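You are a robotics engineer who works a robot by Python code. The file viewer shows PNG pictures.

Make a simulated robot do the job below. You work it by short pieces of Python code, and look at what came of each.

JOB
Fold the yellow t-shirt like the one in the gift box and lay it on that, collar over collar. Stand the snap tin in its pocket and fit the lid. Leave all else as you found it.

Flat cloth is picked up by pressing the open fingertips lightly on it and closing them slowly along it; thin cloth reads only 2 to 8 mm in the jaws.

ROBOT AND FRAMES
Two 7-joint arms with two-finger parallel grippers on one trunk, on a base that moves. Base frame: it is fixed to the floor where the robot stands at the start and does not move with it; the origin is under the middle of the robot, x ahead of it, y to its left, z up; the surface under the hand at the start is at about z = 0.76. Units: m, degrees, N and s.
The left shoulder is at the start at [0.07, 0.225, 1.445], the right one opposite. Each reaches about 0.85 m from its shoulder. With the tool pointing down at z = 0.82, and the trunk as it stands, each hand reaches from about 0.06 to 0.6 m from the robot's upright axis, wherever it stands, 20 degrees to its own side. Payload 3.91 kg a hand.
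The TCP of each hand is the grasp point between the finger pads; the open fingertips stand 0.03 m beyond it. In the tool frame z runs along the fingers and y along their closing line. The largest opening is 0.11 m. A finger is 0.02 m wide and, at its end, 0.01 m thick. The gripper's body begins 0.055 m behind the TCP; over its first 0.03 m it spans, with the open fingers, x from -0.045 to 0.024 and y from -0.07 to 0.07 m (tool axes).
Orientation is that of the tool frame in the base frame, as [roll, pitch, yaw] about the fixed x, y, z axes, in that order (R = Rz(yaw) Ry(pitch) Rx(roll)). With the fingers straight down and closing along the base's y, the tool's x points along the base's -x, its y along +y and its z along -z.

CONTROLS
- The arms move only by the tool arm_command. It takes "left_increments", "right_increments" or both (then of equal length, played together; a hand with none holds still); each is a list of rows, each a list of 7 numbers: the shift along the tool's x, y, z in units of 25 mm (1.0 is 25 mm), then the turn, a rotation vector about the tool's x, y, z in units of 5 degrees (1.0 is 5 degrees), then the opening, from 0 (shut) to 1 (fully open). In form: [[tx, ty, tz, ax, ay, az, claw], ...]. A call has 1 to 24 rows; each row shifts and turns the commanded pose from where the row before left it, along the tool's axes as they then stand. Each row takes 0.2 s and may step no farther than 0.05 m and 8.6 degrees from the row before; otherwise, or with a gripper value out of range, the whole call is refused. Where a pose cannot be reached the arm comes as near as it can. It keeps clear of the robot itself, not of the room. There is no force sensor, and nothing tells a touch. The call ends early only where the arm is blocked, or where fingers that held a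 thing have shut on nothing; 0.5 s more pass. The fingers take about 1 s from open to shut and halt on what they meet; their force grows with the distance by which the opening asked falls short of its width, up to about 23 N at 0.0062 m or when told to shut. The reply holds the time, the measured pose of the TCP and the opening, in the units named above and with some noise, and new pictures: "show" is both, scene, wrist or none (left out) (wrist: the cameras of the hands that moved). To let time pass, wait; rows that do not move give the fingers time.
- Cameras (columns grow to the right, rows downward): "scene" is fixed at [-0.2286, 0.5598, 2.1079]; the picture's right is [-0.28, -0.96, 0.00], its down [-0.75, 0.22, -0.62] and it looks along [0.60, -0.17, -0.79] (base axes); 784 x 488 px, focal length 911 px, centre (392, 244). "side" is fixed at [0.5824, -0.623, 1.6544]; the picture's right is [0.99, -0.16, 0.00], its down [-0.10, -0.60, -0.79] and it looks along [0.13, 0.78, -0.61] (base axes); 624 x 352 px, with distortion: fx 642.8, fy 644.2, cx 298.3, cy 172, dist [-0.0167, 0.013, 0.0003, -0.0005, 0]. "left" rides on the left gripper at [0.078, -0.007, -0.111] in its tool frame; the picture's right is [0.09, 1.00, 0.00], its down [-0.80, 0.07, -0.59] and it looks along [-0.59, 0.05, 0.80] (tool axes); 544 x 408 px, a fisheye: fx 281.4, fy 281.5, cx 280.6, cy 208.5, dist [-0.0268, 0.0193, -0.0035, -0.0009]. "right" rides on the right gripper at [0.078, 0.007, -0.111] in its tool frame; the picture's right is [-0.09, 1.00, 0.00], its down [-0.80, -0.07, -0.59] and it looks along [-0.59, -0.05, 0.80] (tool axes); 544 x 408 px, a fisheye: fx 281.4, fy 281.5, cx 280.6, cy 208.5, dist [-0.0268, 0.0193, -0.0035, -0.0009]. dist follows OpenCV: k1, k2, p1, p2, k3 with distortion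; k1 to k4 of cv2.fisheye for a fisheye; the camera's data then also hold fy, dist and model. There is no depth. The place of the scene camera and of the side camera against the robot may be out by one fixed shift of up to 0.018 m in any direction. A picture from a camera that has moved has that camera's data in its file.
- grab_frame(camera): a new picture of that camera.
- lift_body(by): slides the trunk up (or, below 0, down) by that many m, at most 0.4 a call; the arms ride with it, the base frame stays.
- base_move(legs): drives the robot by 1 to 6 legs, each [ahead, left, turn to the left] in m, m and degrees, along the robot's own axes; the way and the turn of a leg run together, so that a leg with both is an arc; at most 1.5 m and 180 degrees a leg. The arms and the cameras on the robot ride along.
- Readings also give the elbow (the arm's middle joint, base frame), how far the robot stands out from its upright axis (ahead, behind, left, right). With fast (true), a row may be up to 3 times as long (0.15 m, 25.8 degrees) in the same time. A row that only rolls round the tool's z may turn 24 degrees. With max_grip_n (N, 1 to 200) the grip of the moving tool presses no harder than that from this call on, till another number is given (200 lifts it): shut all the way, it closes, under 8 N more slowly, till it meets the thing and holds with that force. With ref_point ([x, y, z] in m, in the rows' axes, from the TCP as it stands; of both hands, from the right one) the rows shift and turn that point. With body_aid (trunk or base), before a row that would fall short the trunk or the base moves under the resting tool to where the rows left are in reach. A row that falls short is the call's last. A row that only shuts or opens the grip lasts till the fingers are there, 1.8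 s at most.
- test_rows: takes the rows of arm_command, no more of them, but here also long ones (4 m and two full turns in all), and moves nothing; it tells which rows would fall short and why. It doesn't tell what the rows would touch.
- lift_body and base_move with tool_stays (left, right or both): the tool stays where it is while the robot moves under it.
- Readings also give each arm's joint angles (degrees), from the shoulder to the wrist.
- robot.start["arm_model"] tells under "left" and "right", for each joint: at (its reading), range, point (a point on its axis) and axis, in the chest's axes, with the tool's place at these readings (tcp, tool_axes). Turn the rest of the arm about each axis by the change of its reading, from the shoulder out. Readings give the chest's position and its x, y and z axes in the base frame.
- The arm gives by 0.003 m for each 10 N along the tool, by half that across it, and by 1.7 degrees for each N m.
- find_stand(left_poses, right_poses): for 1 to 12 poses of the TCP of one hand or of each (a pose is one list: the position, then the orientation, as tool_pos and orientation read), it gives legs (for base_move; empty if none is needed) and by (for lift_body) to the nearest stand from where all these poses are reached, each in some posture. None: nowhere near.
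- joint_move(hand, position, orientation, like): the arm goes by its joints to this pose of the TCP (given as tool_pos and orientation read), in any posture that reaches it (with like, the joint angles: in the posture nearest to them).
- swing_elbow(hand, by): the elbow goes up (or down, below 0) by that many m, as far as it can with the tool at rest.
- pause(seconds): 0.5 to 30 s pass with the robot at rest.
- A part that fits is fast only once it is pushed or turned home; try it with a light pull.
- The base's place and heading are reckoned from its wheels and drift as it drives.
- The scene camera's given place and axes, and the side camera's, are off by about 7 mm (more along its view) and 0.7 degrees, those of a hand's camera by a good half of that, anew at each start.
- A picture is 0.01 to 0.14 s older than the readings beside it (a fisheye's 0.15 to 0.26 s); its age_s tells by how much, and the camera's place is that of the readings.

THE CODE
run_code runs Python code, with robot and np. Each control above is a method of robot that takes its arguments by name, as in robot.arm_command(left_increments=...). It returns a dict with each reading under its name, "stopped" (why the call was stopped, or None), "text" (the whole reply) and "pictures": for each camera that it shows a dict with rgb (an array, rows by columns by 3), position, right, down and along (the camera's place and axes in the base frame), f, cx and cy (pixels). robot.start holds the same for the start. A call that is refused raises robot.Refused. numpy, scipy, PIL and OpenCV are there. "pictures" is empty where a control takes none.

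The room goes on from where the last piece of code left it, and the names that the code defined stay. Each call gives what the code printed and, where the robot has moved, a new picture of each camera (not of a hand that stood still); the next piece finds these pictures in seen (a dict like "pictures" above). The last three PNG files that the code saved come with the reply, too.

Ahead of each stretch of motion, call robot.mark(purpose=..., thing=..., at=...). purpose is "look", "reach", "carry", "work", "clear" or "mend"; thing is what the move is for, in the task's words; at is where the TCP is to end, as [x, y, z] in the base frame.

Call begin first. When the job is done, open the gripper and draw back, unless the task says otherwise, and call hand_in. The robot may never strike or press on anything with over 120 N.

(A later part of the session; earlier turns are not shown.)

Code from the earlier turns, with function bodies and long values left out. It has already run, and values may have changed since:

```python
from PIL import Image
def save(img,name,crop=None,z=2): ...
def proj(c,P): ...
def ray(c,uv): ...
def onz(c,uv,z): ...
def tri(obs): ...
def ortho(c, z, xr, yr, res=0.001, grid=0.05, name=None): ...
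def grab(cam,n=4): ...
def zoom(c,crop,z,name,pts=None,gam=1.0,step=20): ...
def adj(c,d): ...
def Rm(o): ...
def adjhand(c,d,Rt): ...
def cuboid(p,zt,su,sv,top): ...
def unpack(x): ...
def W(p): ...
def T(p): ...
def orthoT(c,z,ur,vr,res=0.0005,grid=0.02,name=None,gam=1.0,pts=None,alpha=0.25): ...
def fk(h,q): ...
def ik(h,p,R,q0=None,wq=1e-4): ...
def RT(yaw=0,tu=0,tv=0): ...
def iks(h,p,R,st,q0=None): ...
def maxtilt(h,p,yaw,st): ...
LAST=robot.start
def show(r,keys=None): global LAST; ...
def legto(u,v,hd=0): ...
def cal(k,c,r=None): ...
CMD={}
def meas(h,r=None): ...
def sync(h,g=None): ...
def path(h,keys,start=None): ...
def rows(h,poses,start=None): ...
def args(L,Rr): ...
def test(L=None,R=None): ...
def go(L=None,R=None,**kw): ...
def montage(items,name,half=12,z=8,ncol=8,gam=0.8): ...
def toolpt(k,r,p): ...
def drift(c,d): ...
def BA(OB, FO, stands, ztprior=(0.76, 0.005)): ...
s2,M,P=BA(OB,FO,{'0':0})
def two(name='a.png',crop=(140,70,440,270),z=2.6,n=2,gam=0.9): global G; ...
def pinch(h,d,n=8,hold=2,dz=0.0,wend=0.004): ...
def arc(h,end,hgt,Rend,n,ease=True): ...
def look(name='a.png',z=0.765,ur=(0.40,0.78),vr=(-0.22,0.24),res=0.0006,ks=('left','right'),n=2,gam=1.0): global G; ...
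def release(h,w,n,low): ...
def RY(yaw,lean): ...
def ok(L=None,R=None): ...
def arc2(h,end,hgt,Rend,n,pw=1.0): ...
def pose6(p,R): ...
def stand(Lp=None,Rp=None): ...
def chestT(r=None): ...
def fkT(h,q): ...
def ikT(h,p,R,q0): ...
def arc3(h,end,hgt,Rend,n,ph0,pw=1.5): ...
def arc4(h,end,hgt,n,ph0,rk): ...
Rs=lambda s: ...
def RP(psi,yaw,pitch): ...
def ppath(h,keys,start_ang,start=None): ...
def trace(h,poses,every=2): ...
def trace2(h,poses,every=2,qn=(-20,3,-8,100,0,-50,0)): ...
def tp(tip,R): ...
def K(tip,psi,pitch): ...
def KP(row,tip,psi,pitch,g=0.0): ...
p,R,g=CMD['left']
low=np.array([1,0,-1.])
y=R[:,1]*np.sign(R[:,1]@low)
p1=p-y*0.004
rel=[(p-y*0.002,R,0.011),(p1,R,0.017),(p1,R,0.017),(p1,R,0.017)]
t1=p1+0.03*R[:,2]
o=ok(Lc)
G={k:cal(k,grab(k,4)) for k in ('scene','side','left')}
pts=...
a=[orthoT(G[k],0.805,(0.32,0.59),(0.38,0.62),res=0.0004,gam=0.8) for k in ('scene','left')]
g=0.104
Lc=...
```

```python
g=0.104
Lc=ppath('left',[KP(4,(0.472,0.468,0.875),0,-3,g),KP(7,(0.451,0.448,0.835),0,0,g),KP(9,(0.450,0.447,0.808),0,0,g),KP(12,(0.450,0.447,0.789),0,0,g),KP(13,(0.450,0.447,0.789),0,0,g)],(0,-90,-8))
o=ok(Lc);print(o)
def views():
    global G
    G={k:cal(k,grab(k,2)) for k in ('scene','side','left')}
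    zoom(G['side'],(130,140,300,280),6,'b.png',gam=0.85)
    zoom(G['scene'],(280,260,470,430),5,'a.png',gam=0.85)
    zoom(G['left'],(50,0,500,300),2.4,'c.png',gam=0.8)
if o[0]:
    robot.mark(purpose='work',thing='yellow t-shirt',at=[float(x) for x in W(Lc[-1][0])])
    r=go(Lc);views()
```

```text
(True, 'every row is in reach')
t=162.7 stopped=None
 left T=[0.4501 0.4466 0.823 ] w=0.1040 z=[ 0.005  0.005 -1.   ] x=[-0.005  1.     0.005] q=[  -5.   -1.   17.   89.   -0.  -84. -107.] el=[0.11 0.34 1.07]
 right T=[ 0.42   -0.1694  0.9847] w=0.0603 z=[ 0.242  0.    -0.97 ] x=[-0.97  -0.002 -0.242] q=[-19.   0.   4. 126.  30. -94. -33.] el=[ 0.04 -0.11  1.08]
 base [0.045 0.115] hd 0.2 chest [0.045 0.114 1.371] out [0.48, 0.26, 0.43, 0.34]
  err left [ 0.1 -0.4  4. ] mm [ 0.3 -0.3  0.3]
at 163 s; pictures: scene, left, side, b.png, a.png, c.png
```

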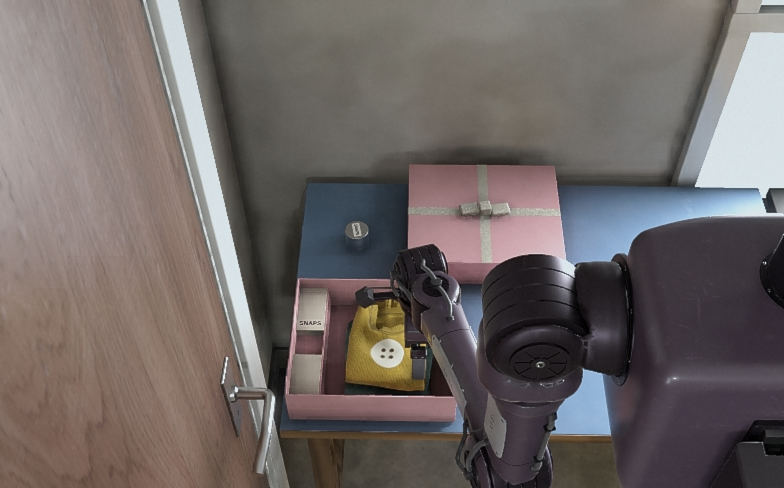

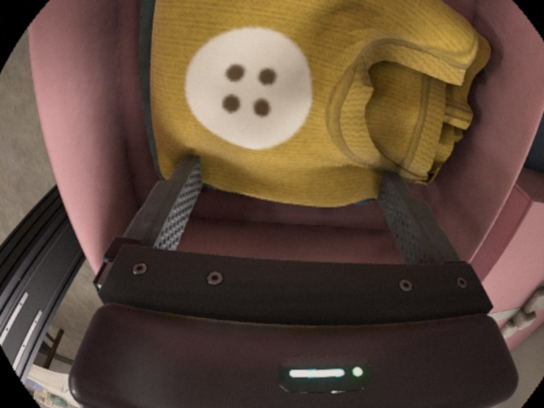

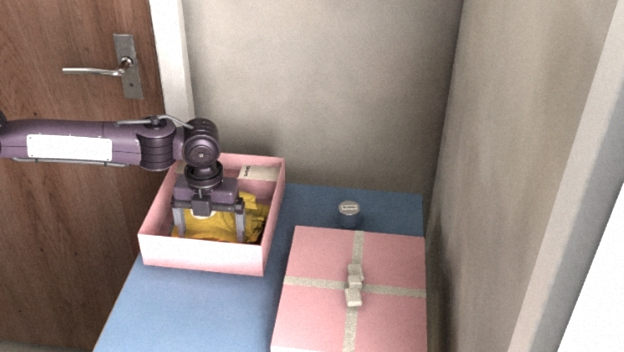

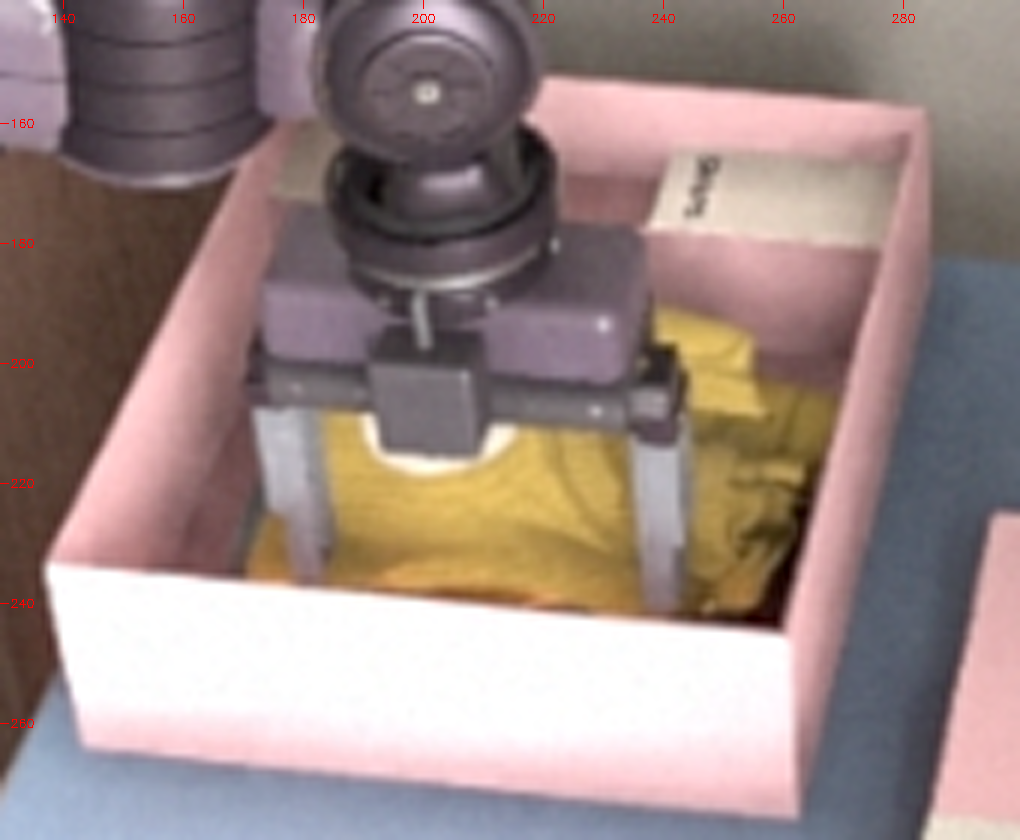

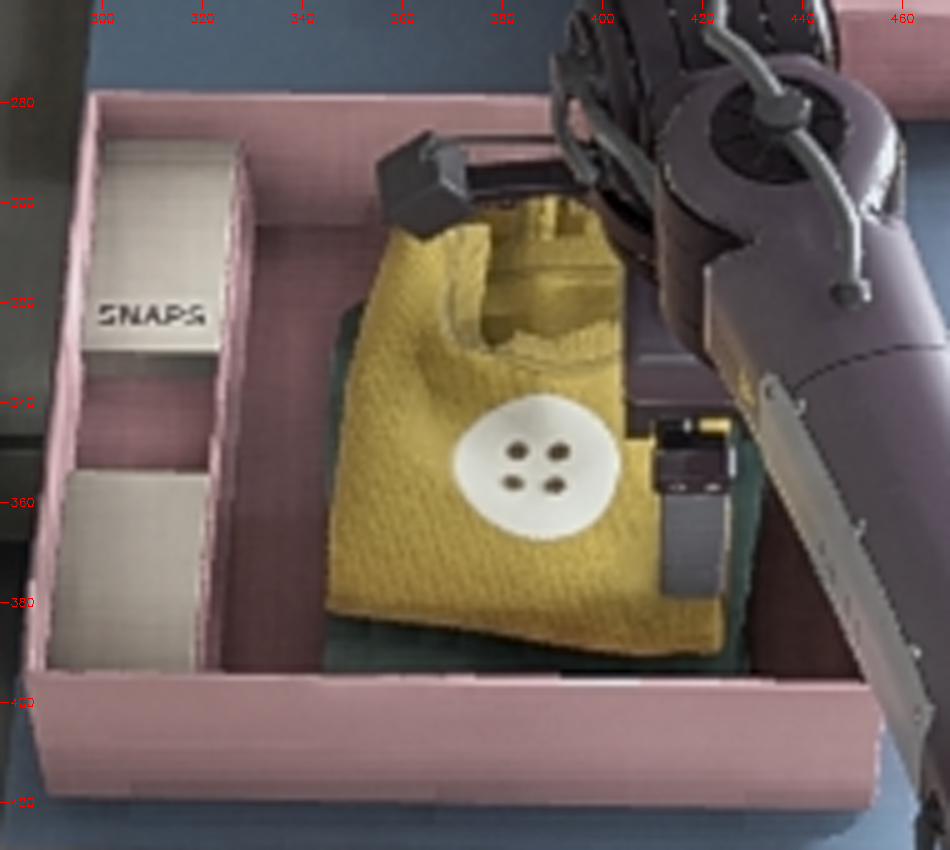

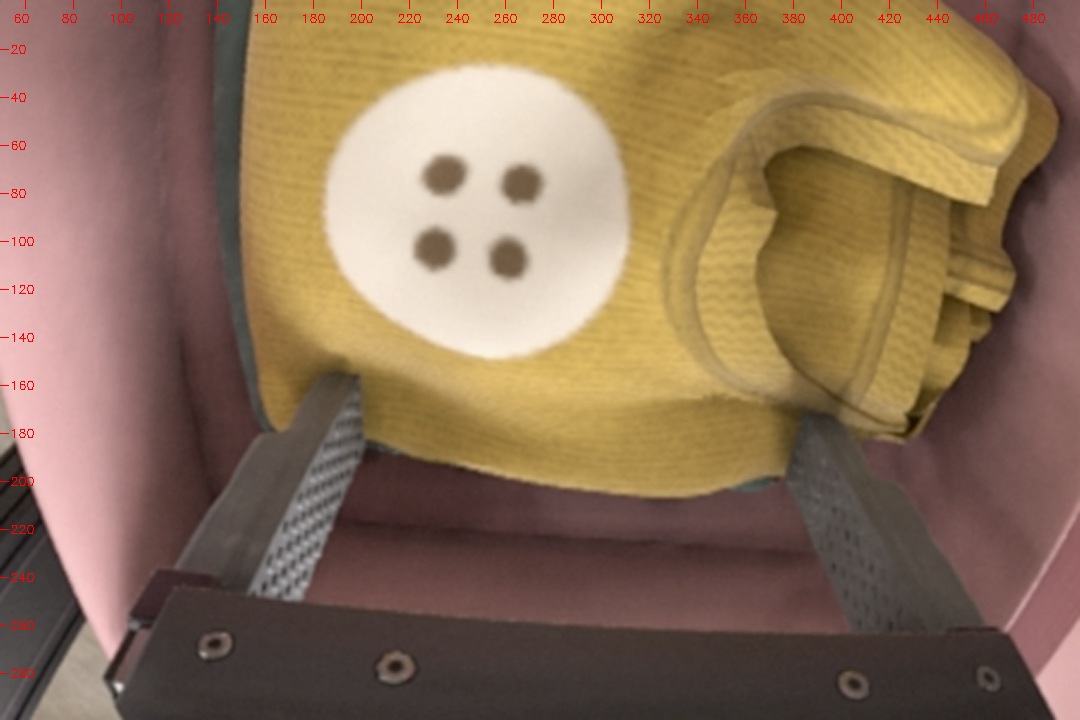

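```python
Lc=ppath('left',[KP(3,(0.450,0.449,0.826),0,0,g),KP(6,(0.450,0.500,0.845),0,0,g),KP(9,(0.450,0.549,0.836),0,0,g)],(0,-90,0))
o=ok(Lc);print(o)
if o[0]:
    robot.mark(purpose='work',thing='yellow t-shirt',at=[float(x) for x in W(Lc[-1][0])])
    r=go(Lc);views()
```

```text
(True, 'every row is in reach')
t=165.0 stopped=None
 left T=[0.4493 0.5489 0.8678] w=0.1042 z=[ 0.005  0.004 -1.   ] x=[-0.003  1.     0.003] q=[   2.    1.   33.   89.   -7.  -91. -116.] el=[0.14 0.36 1.07]
 right T=[ 0.4205 -0.1686  0.9849] w=0.0603 z=[ 0.24   0.    -0.971] x=[-0.971 -0.002 -0.24 ] q=[-19.   0.   4. 127.  30. -94. -33.] el=[ 0.04 -0.11  1.08]
 base [0.045 0.115] hd 0.2 chest [0.046 0.116 1.371] out [0.47, 0.26, 0.54, 0.34]
  err left [-0.7 -0.1  1.8] mm [ 0.2 -0.3  0.2]
at 165 s; pictures: scene, left, side, b.png, a.png, c.png
```

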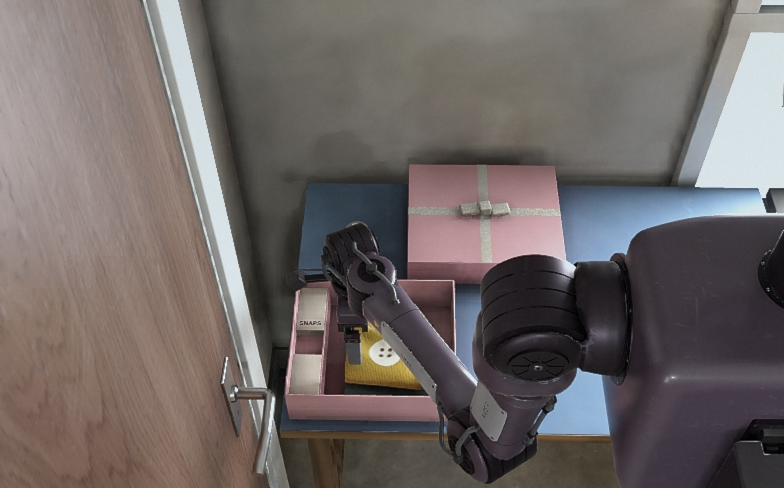

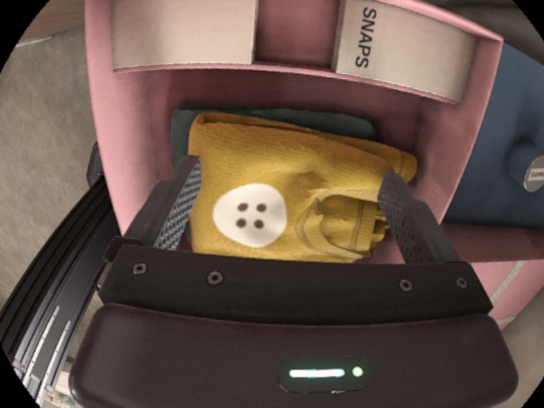

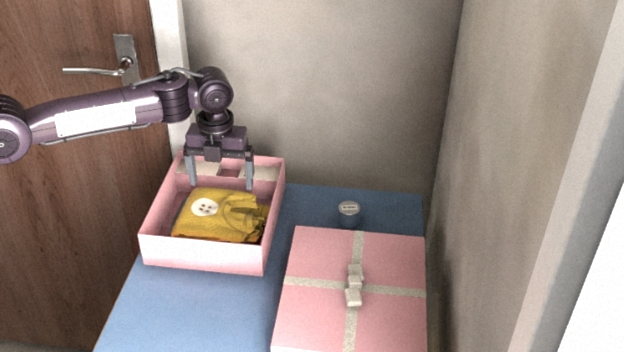

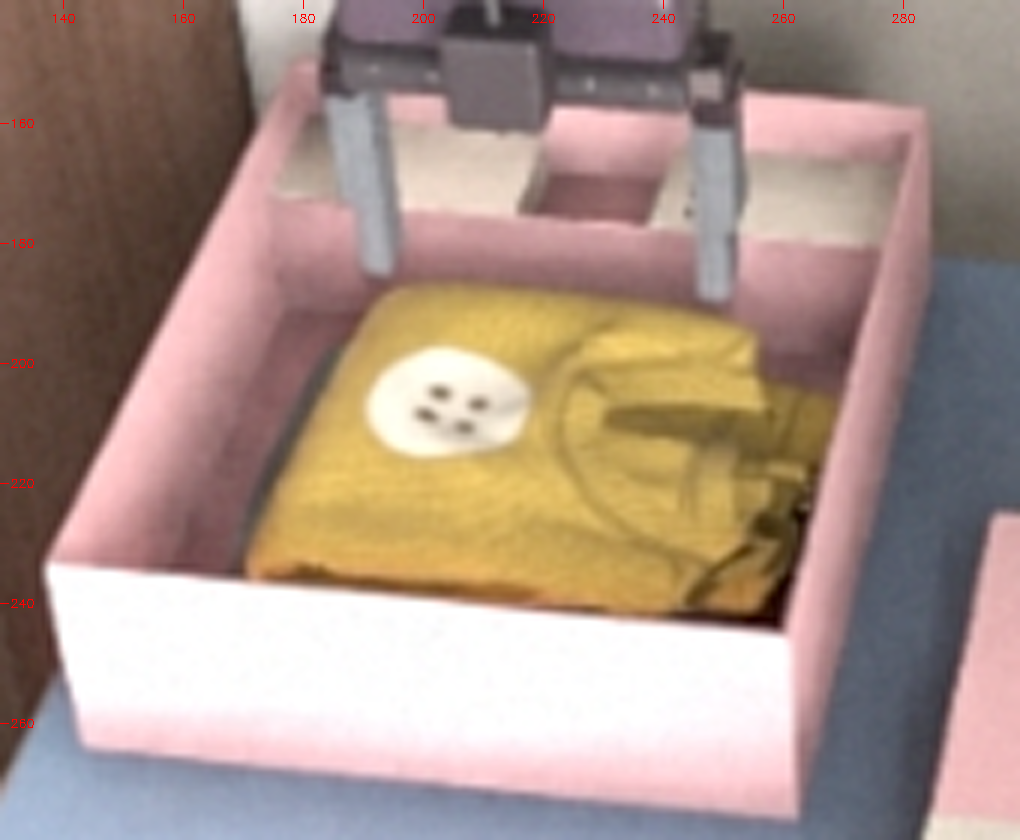

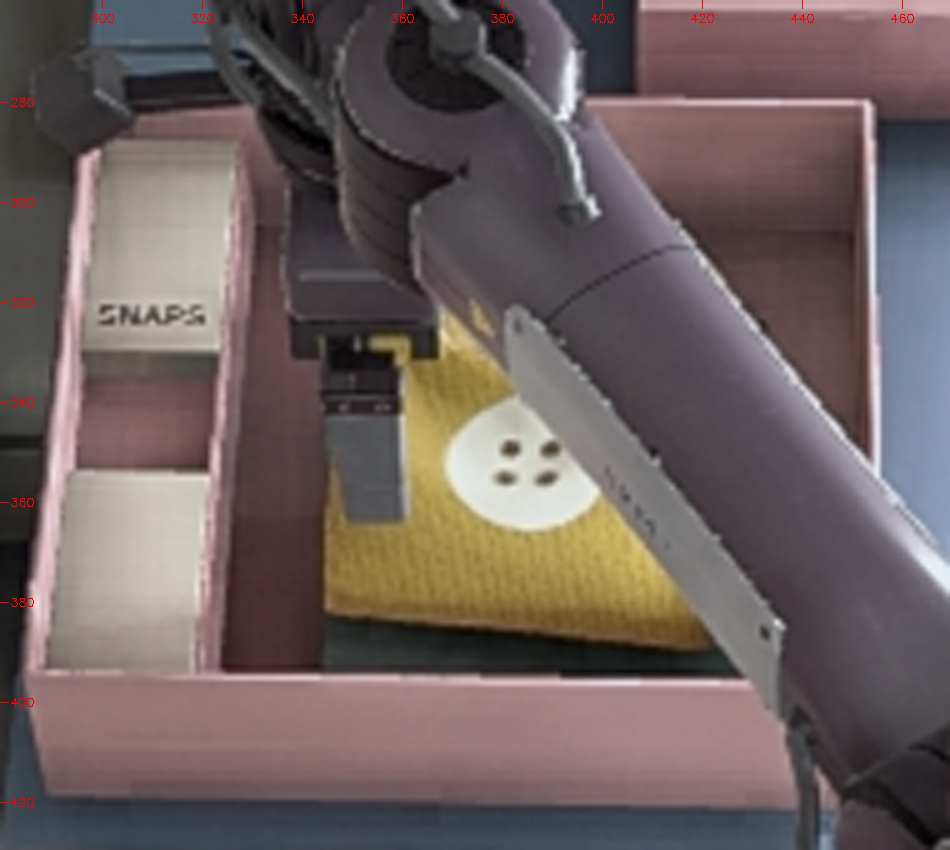

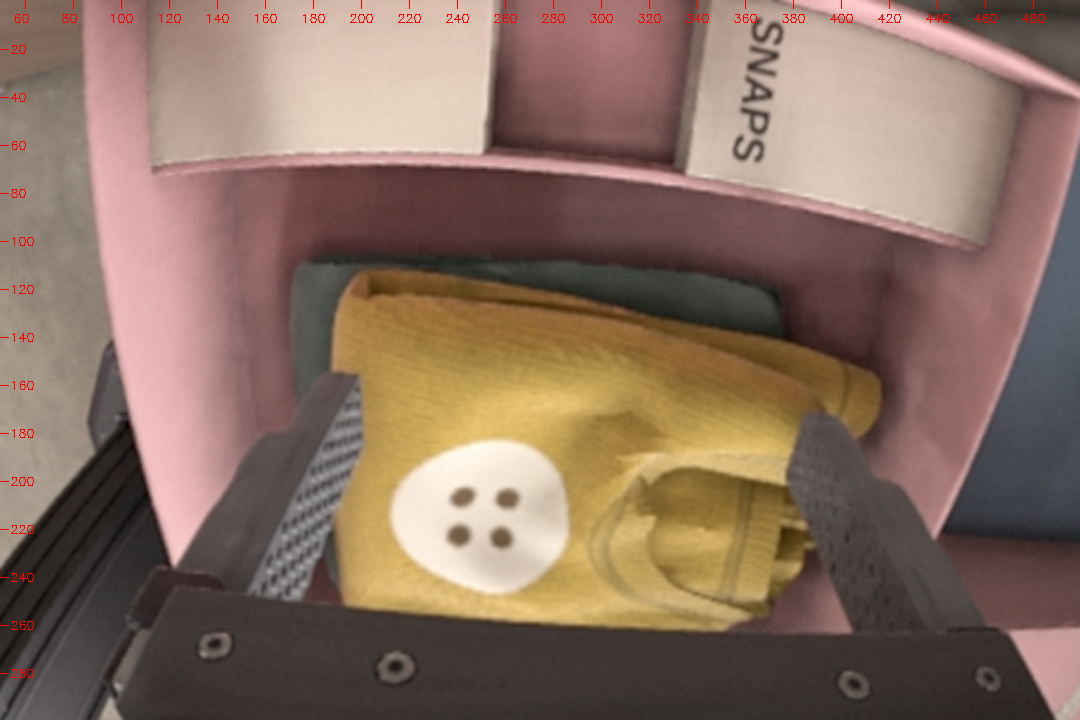

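```python
G={k:cal(k,grab(k,4)) for k in ('scene','side','left')}
GP1=dict(G)
print(T(G['left']['position']))
orthoT(G['left'],0.8125,(0.32,0.58),(0.44,0.68),res=0.0003,name='a.png',gam=0.8,grid=0.01)
zoom(G['left'],(220,0,400,100),6,'b.png',gam=0.7)
zoom(G['scene'],(285,315,335,365),16,'c.png',gam=0.8,step=5)
```

```text
[0.4348 0.6261 0.9751]
at 165 s; pictures: a.png, b.png, c.png
```

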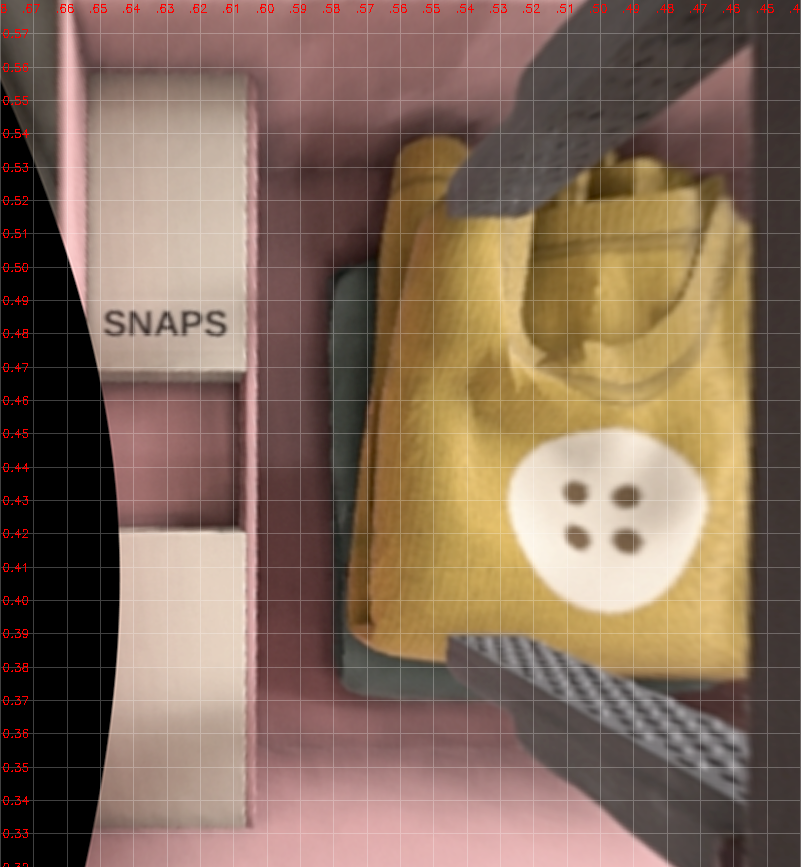

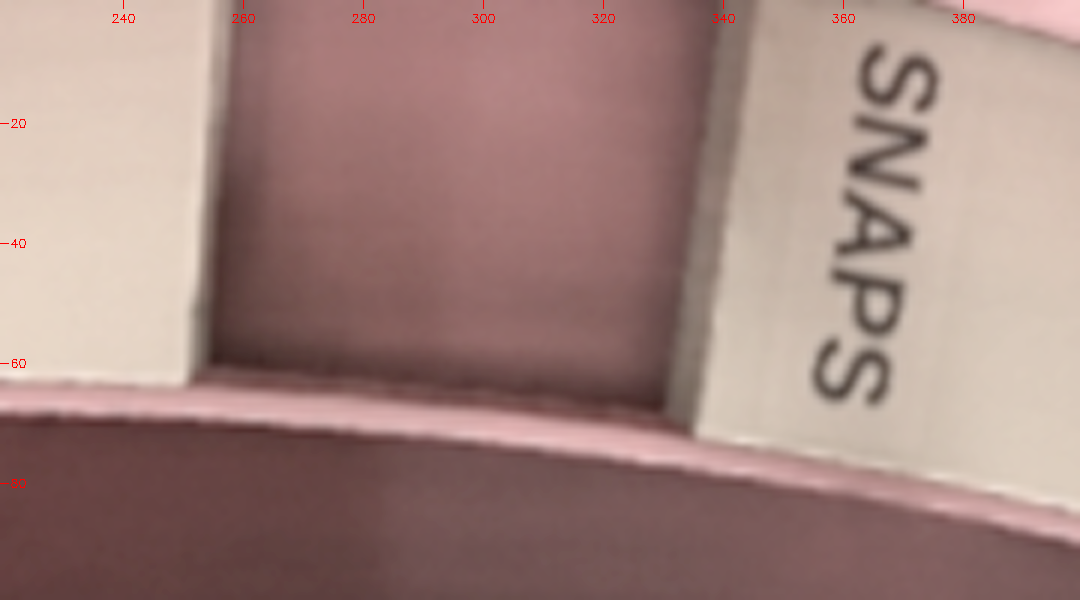

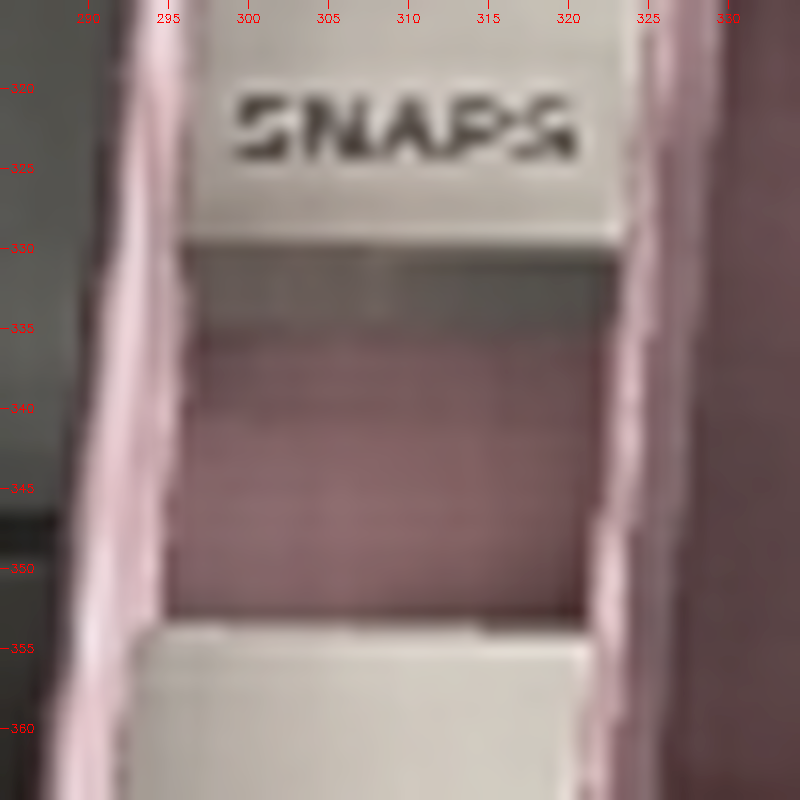

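```python
Lc=ppath('left',[KP(2,(0.451,0.548,0.819),-7,0,g),KP(6,(0.451,0.551,0.789),-4.5,0,g),KP(8,(0.451,0.551,0.789),-4.5,0,g),KP(11,(0.451,0.550,0.826),-4,0,g),KP(14,(0.452,0.512,0.846),0,0,g)],(0,-90,0))
o=ok(Lc);print(o)
if o[0]:
    robot.mark(purpose='work',thing='yellow t-shirt',at=[float(x) for x in W(Lc[6][0])])
    r=go(Lc);views()
```

```text
(True, 'every row is in reach')
t=168.1 stopped=None
 left T=[0.451  0.512  0.8778] w=0.1042 z=[ 0.002  0.003 -1.   ] x=[-0.003  1.     0.003] q=[  -0.   -1.   29.   94.   -8.  -93. -111.] el=[0.13 0.35 1.07]
 right T=[ 0.4205 -0.169   0.9849] w=0.0603 z=[ 0.24   0.    -0.971] x=[-0.971 -0.002 -0.24 ] q=[-19.   0.   4. 127.  30. -95. -33.] el=[ 0.04 -0.11  1.08]
 base [0.045 0.115] hd 0.2 chest [0.046 0.115 1.371] out [0.48, 0.26, 0.5, 0.34]
  err left [-1.  -0.   1.8] mm [ 0.2 -0.1  0.2]
at 168 s; pictures: scene, left, side, b.png, a.png, c.png
```

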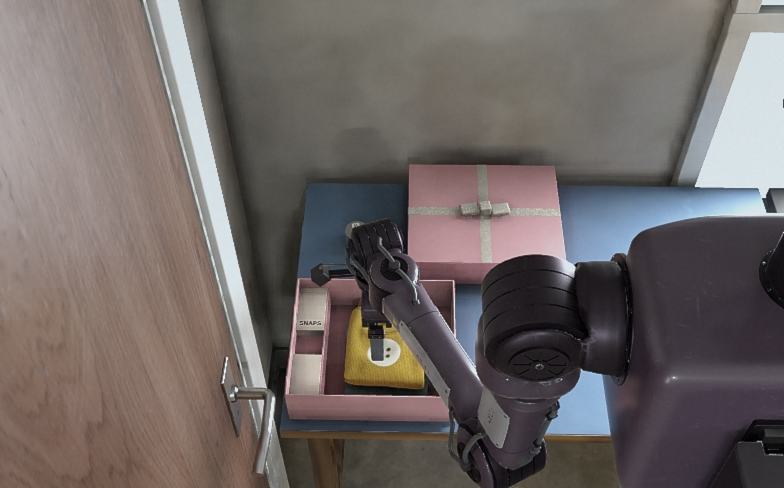

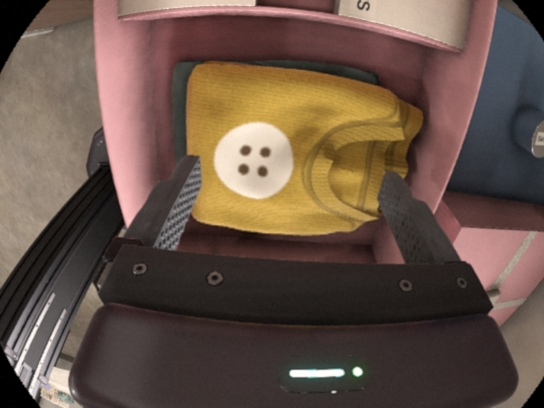

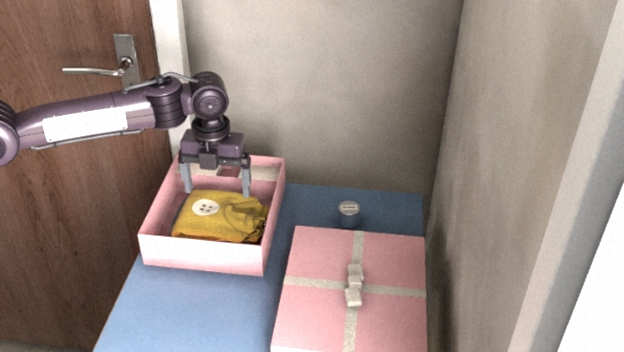

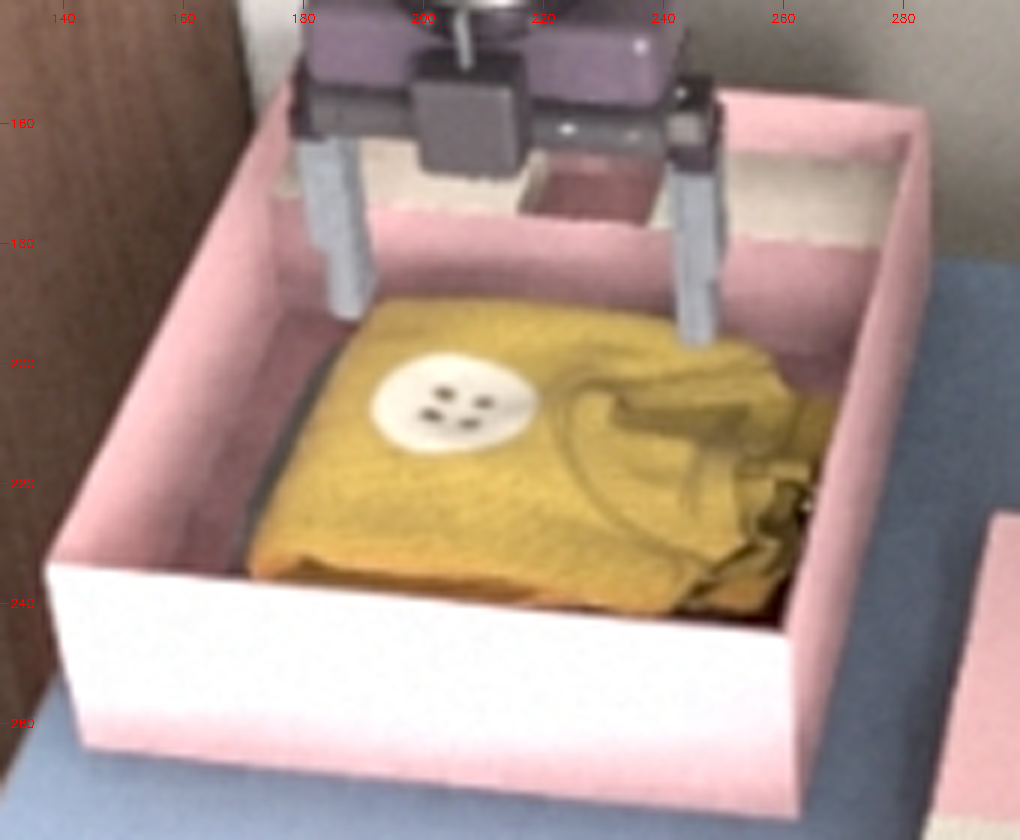

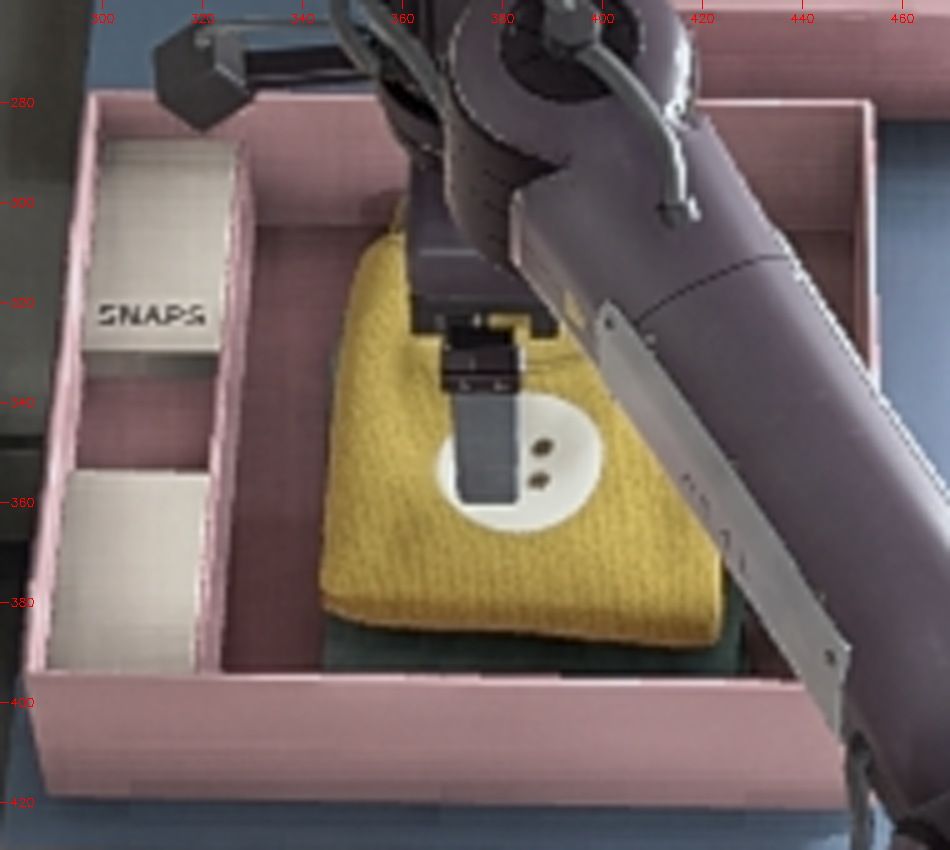

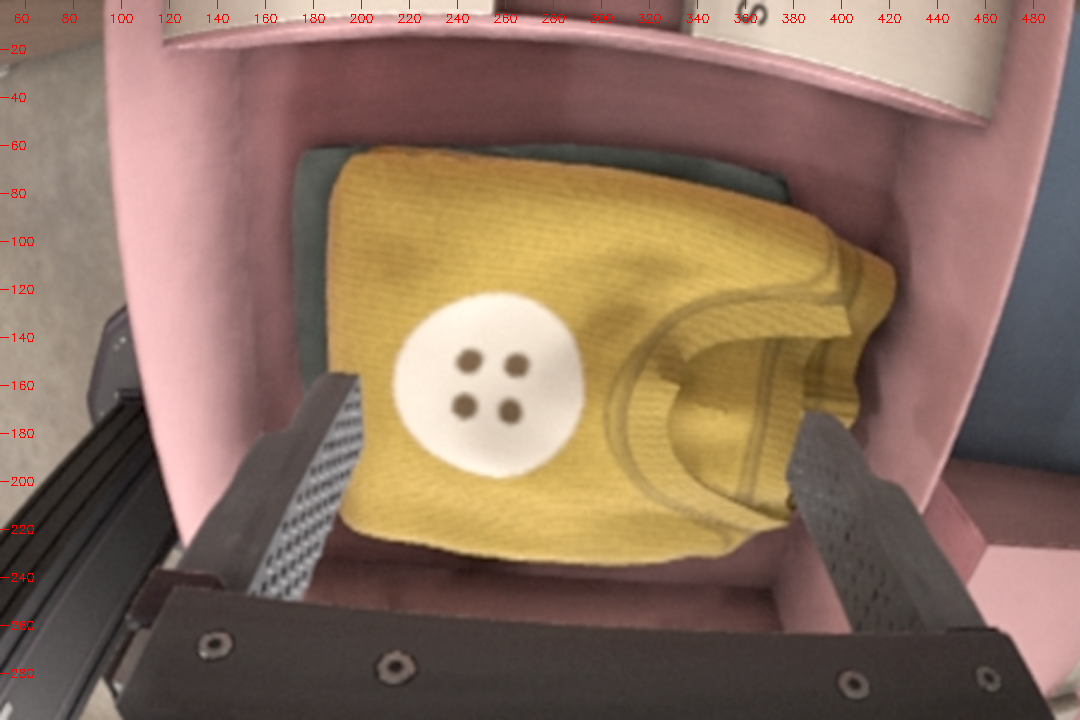

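```python
G={k:cal(k,grab(k,4)) for k in ('scene','side','left')}
for nm,s,l in [('hole nf+',(203.4,205),(244.7,149.5)),('hole f+',(210.2,206.4),(264.3,151.3)),('hole n-',(201.2,208.6),(242.7,168.6)),('hole f-',(208,210),(261.5,170.7)),('neck kink',(232,206),(333,159)),('collar +v',(260,205),(403,139))]:
    Pt,res=tri([(G['side'],s),(G['left'],l)]);print(nm,T(Pt),res)
a=[orthoT(G[k],0.80,(0.32,0.59),(0.38,0.62),res=0.0004,gam=0.8) for k in ('scene','left')]
Image.fromarray(np.hstack(a)).save('a.png')
```

```text
hole nf+ [0.4203 0.51   0.8114] [array([-0.2,  0. ]), array([ 0.6, -0.1])]
hole f+ [0.434  0.5091 0.81  ] [array([-0.4,  0. ]), array([ 1.1, -0.2])]
hole n- [0.4196 0.4963 0.8135] [array([-0.2, -0. ]), array([ 0.6, -0.1])]
hole f- [0.4331 0.4952 0.8124] [array([-0.5, -0. ]), array([ 1.2, -0.2])]
neck kink [0.4796 0.5102 0.8155] [array([0.1, 0. ]), array([-0.4,  0.1])]
collar +v [0.5314 0.5295 0.8074] [array([-0.3,  0.1]), array([ 0.7, -0.1])]
at 168 s; pictures: a.png
```

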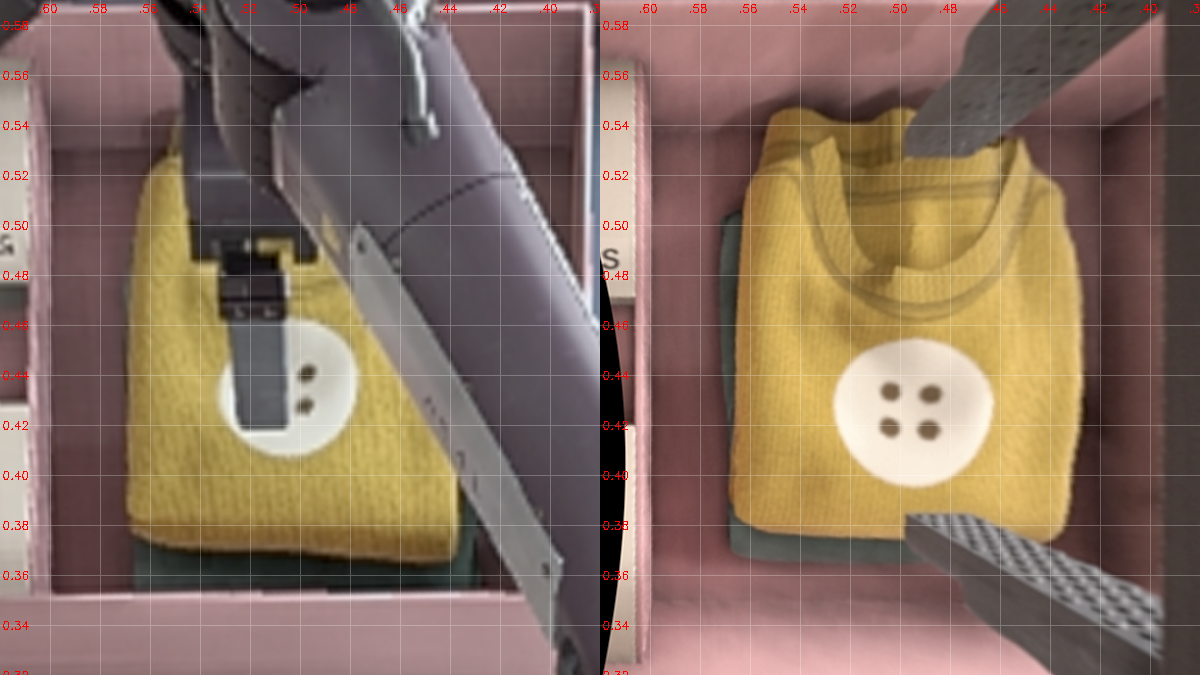

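```python
zoom(G['scene'],(120,0,340,488),2.2,'a.png',gam=0.6)
zoom(G['side'],(120,0,520,352),2.8,'b.png',gam=0.9)
print(T(G['scene']['position']),T(G['side']['position']))
print([k for k in P.keys()][:200])
```

```text
[-0.3878  0.4619  2.1007] [ 0.744  -0.435   1.6425]
['apN', 'btn', 'colF', 'colN', 'gcolL', 'hemF', 'hemN', 'knot', 'pkFL', 'pkFR', 'pkNL', 'pkNR', 'slF', 'slF2', 'slN', 'slN2', 'tin']
at 168 s; pictures: a.png, b.png
```

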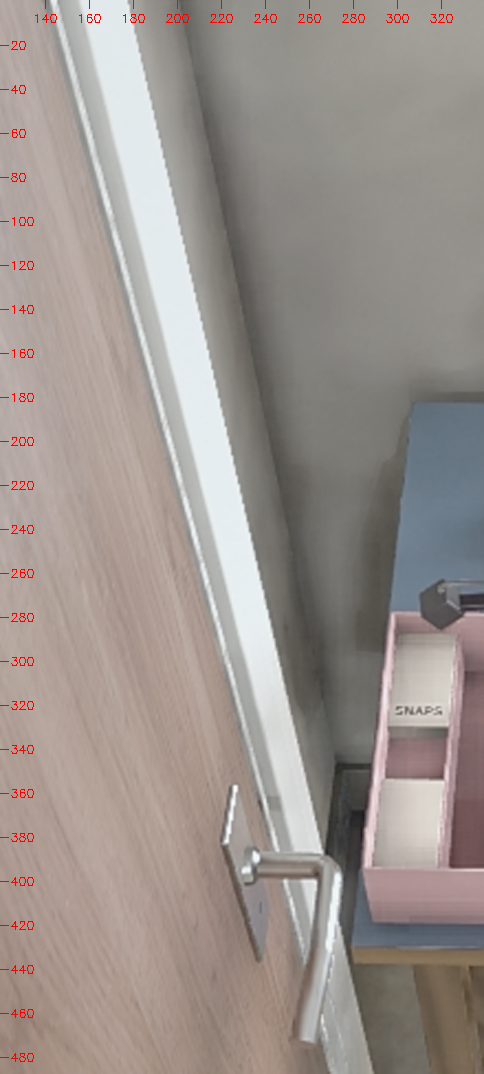

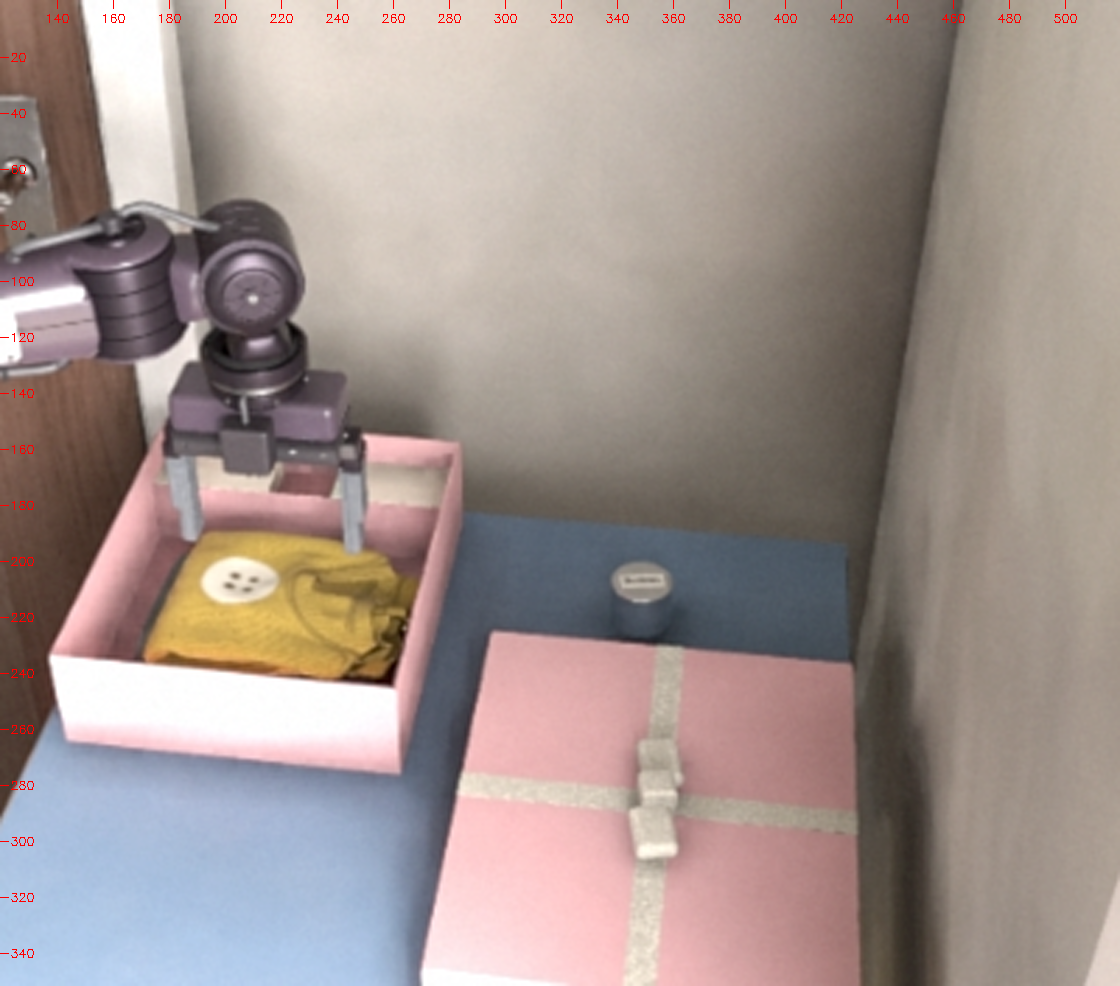

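```python
from scipy.optimize import least_squares
def vline(obs):
    def f(x):
        out=[]
        for c,uv in obs:
            o=T(c['position']);d=T(c['position']+ray(c,uv))-o;d=d[:2]/np.linalg.norm(d[:2])
            out.append(np.cross(d,x-o[:2]))
        return out
    s=least_squares(f,[0.5,0.7]);return s.x,np.round(s.fun,4)
S,D=G['scene'],G['side']
print('corner',vline([(S,(206,20)),(S,(245,200)),(S,(271,335)),(D,(461,10)),(D,(446,120)),(D,(434,195))]))
print('frame far outer edge',vline([(S,(178.5,2)),(S,(227,200)),(S,(266,370)),(D,(176,10)),(D,(182,60))]))
print('frame near edge',vline([(S,(153,2)),(S,(209,200)),(S,(255,365)),(D,(150,10)),(D,(157,60)),(D,(170,150))]))
```

```text
corner (array([0.9037, 0.819 ]), array([-0.003 ,  0.0025,  0.0005, -0.0038,  0.0017,  0.0021]))
frame far outer edge (array([0.3513, 0.6877]), array([-0.0036,  0.0008,  0.0028,  0.0001, -0.0001]))
frame near edge (array([0.2972, 0.6906]), array([-0.007 , -0.0004,  0.0074,  0.0009,  0.0001, -0.0008]))
at 168 s; pictures: none, as the robot has not moved
```

```python
S=cal('scene',grab('scene',8))
zoom(S,(235,320,315,488),6,'a.png',gam=0.5,step=10)
for uv in [(272,347),(264,400),(283,347)]:
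    print(uv,[np.round(T(onz(S,uv,z)),3) for z in (0,0.06,0.1)])
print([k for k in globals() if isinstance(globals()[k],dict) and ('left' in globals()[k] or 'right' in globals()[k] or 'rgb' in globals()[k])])
```

```text
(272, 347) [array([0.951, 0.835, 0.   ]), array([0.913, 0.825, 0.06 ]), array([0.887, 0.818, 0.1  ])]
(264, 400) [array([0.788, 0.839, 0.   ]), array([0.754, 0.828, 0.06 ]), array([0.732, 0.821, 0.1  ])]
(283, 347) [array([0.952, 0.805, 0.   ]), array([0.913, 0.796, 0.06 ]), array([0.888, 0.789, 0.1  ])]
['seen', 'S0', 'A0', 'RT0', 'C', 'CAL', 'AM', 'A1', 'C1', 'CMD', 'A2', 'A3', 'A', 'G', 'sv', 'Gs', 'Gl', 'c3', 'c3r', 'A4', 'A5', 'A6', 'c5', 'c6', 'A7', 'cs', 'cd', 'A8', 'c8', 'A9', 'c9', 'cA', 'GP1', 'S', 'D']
at 168 s; pictures: a.png
```

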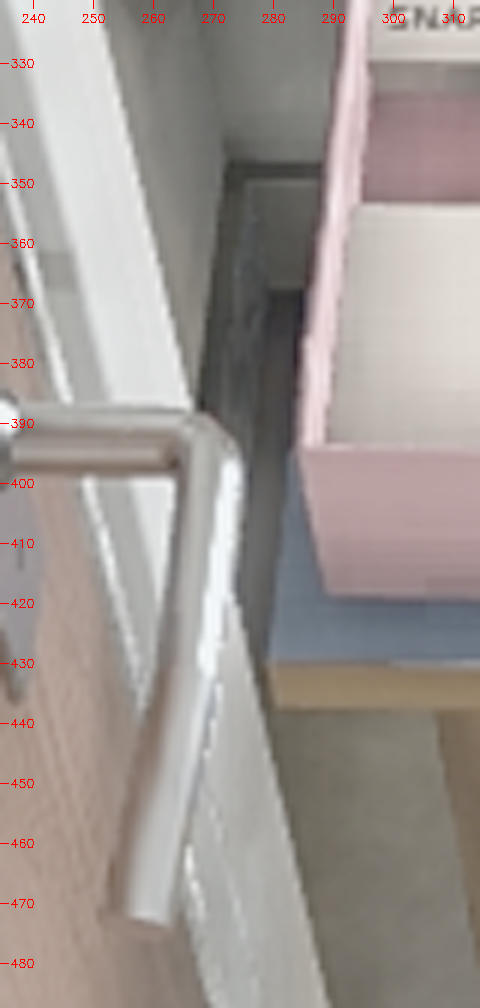

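```python
R0=RT(-90)
def sim(bu,bv,dz=0.0):
    off=np.array([bu-0.045,bv-0.115,dz]);q=np.array(LAST['left_joint angles'])
    way=[('tin up',(0.7086,0.5628,0.87)),('tin',(0.7086,0.5628,0.810)),('tin lift',(0.66,0.58,0.89)),('over pk',(0.445,0.63,0.89)),('pk',(0.445,0.63,0.845)),('up',(0.46,0.62,0.89)),('lid up',(0.7333,0.3266,0.89)),('lid',(0.7333,0.3266,0.853)),('lid lift',(0.7333,0.3266,0.945)),('over box',(0.4458,0.522,0.945)),('on box',(0.4458,0.522,0.872))]
    prev=np.array([0.58,0.46,0.90])
    print('base',bu,bv,dz)
    for nm,p in way:
        p=np.array(p)-off
        for s in np.linspace(0.2,1,5): q,e=ikT('left',prev+(p-prev)*s,R0,q)
        prev=p;print('  %-9s'%nm,np.round(q),round(e,4),np.round(fkT('left',q)[2][3]+off,2))
sim(0.125,0.19);sim(0.125,0.19,0.02)
```

```text
base 0.125 0.19 0.0
  tin up    [  33.    9.   13.   47.   -2.  -81. -104.] 0.0 [0.37 0.47 1.13]
  tin       [  41.   11.   12.   24.   -1.  -66. -105.] 0.0 [0.4  0.47 1.16]
  tin lift  [  22.    8.   19.   66.   -4.  -89. -106.] 0.0 [0.32 0.46 1.1 ]
  over pk   [  -6.   -7.   44.  103.  -12.  -95. -122.] 0.0 [0.18 0.39 1.07]
  pk        [  -7.   -5.   42.   96.  -12.  -87. -121.] 0.0 [0.17 0.4  1.07]
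  up        [  -5.   -6.   40.  102.  -11.  -95. -120.] 0.0 [0.18 0.4  1.07]
  lid up    [ 36.  -6.  -7.  47.   4. -83. -85.] 0.0 [0.38 0.38 1.14]
  lid       [ 39.  -6.  -7.  37.   3. -76. -84.] 0.0 [0.39 0.38 1.15]
  lid lift  [ 35.  -5.  -8.  58.   4. -93. -85.] 0.0 [0.38 0.38 1.14]
  over box  [ -18.   -8.   22.  121.   -1. -102. -113.] 0.0 [0.12 0.38 1.08]
  on box    [ -18.   -8.   22.  110.   -1.  -90. -112.] 0.0 [0.11 0.38 1.08]
base 0.125 0.19 0.02
  tin up    [  35.   10.   13.   41.   -2.  -77. -104.] 0.0 [0.38 0.47 1.16]
  tin       [  49.   12.   11.    7.   -0.  -57. -106.] 0.0032 [0.42 0.48 1.21]
  tin lift  [  60.   10.   44.    4.   60.  -48. -170.] 0.0318 [0.45 0.48 1.26]
  over pk   [  47.   20.   29.    4.   61.  -73. -170.] 0.1371 [0.41 0.53 1.22]
  pk        [  44.   20.   40.    4.   56.  -62. -170.] 0.1181 [0.4  0.53 1.2 ]
  up        [  49.   18.   29.    4.   63.  -71. -170.] 0.1322 [0.41 0.52 1.22]
  lid up    [  62.  -14.   37.    4.   56.  -42. -144.] 0.0001 [0.46 0.35 1.27]
  lid       [  56.  -12.   15.    4.   34.  -54. -117.] 0.0 [0.45 0.36 1.24]
  lid lift  [  51.  -19.   13.   31.   68.  -67. -150.] 0.0 [0.42 0.32 1.23]
  over box  [ -14.   22.   -8.  111.   82. -109. -157.] 0.0 [0.14 0.52 1.12]
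  on box    [ -11.   -6.   12.  100.   67.  -86. -170.] 0.0 [0.16 0.39 1.09]
at 168 s; pictures: none, as the robot has not moved
```

```python
g2=0.075
Lc=ppath('left',[KP(3,(0.434,0.505,0.826),0,0,g2),KP(7,(0.433,0.504,0.790),0,0,g2),KP(9,(0.433,0.504,0.790),0,0,g2),KP(13,(0.438,0.503,0.850),0,0,g2),KP(21,(0.560,0.488,0.875),0,0,0.066)],(0,-90,0))
o=ok(Lc);print(o);trace('left',Lc,3)
if o[0]:
    robot.mark(purpose='work',thing='yellow t-shirt',at=[float(x) for x in W(Lc[7][0])])
    r=go(Lc[:9])
    robot.mark(purpose='reach',thing='snap tin',at=[float(x) for x in W(Lc[-1][0])])
    r=go(Lc[9:]);views()
```

```text
(True, 'every row is in reach')
3 [  -3.   -1.   29.   92.   -8.  -89. -111.] 0.0 [0.11 0.34 1.07]
6 [  -3.   -1.   28.   87.   -7.  -84. -111.] 0.0 [0.12 0.34 1.07]
9 [  -3.   -1.   28.   86.   -7.  -83. -111.] 0.0 [0.12 0.35 1.07]
12 [  -3.   -2.   29.   94.   -7.  -91. -111.] 0.0 [0.12 0.34 1.07]
15 [   1.   -0.   27.   94.   -7.  -95. -110.] 0.0 [0.13 0.35 1.07]
18 [  11.    4.   21.   83.   -5.  -95. -107.] 0.0 [0.19 0.37 1.08]
21 [  17.    6.   18.   76.   -4.  -94. -105.] 0.0 [0.22 0.37 1.09]
t=170.0 stopped=None
 left T=[0.4332 0.5043 0.8245] w=0.0750 z=[ 0.005  0.003 -1.   ] x=[-0.002  1.     0.003] q=[  -3.   -1.   28.   88.   -8.  -84. -110.] el=[0.11 0.34 1.07]
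 right T=[ 0.4201 -0.1694  0.9847] w=0.0603 z=[ 0.242  0.    -0.97 ] x=[-0.97  -0.002 -0.242] q=[-18.   0.   4. 126.  30. -94. -33.] el=[ 0.04 -0.11  1.08]
 base [0.045 0.115] hd 0.2 chest [0.045 0.114 1.371] out [0.45, 0.26, 0.49, 0.34]
  err left [0.2 0.3 4.5] mm [ 0.2 -0.3  0.1]
t=173.0 stopped=None
 left T=[0.5592 0.4886 0.9067] w=0.0660 z=[ 0.007  0.002 -1.   ] x=[-0.003  1.     0.002] q=[  16.    5.   19.   78.   -7.  -94. -102.] el=[0.21 0.37 1.09]
 right T=[ 0.4204 -0.1688  0.9849] w=0.0603 z=[ 0.24   0.    -0.971] x=[-0.971 -0.002 -0.24 ] q=[-19.   0.   4. 127.  30. -94. -33.] el=[ 0.04 -0.11  1.08]
 base [0.045 0.115] hd 0.2 chest [0.047 0.115 1.371] out [0.57, 0.26, 0.48, 0.34]
  err left [-0.8  0.6  1.7] mm [ 0.1 -0.4  0.2]
at 173 s; pictures: scene, left, side, b.png, a.png, c.png
```

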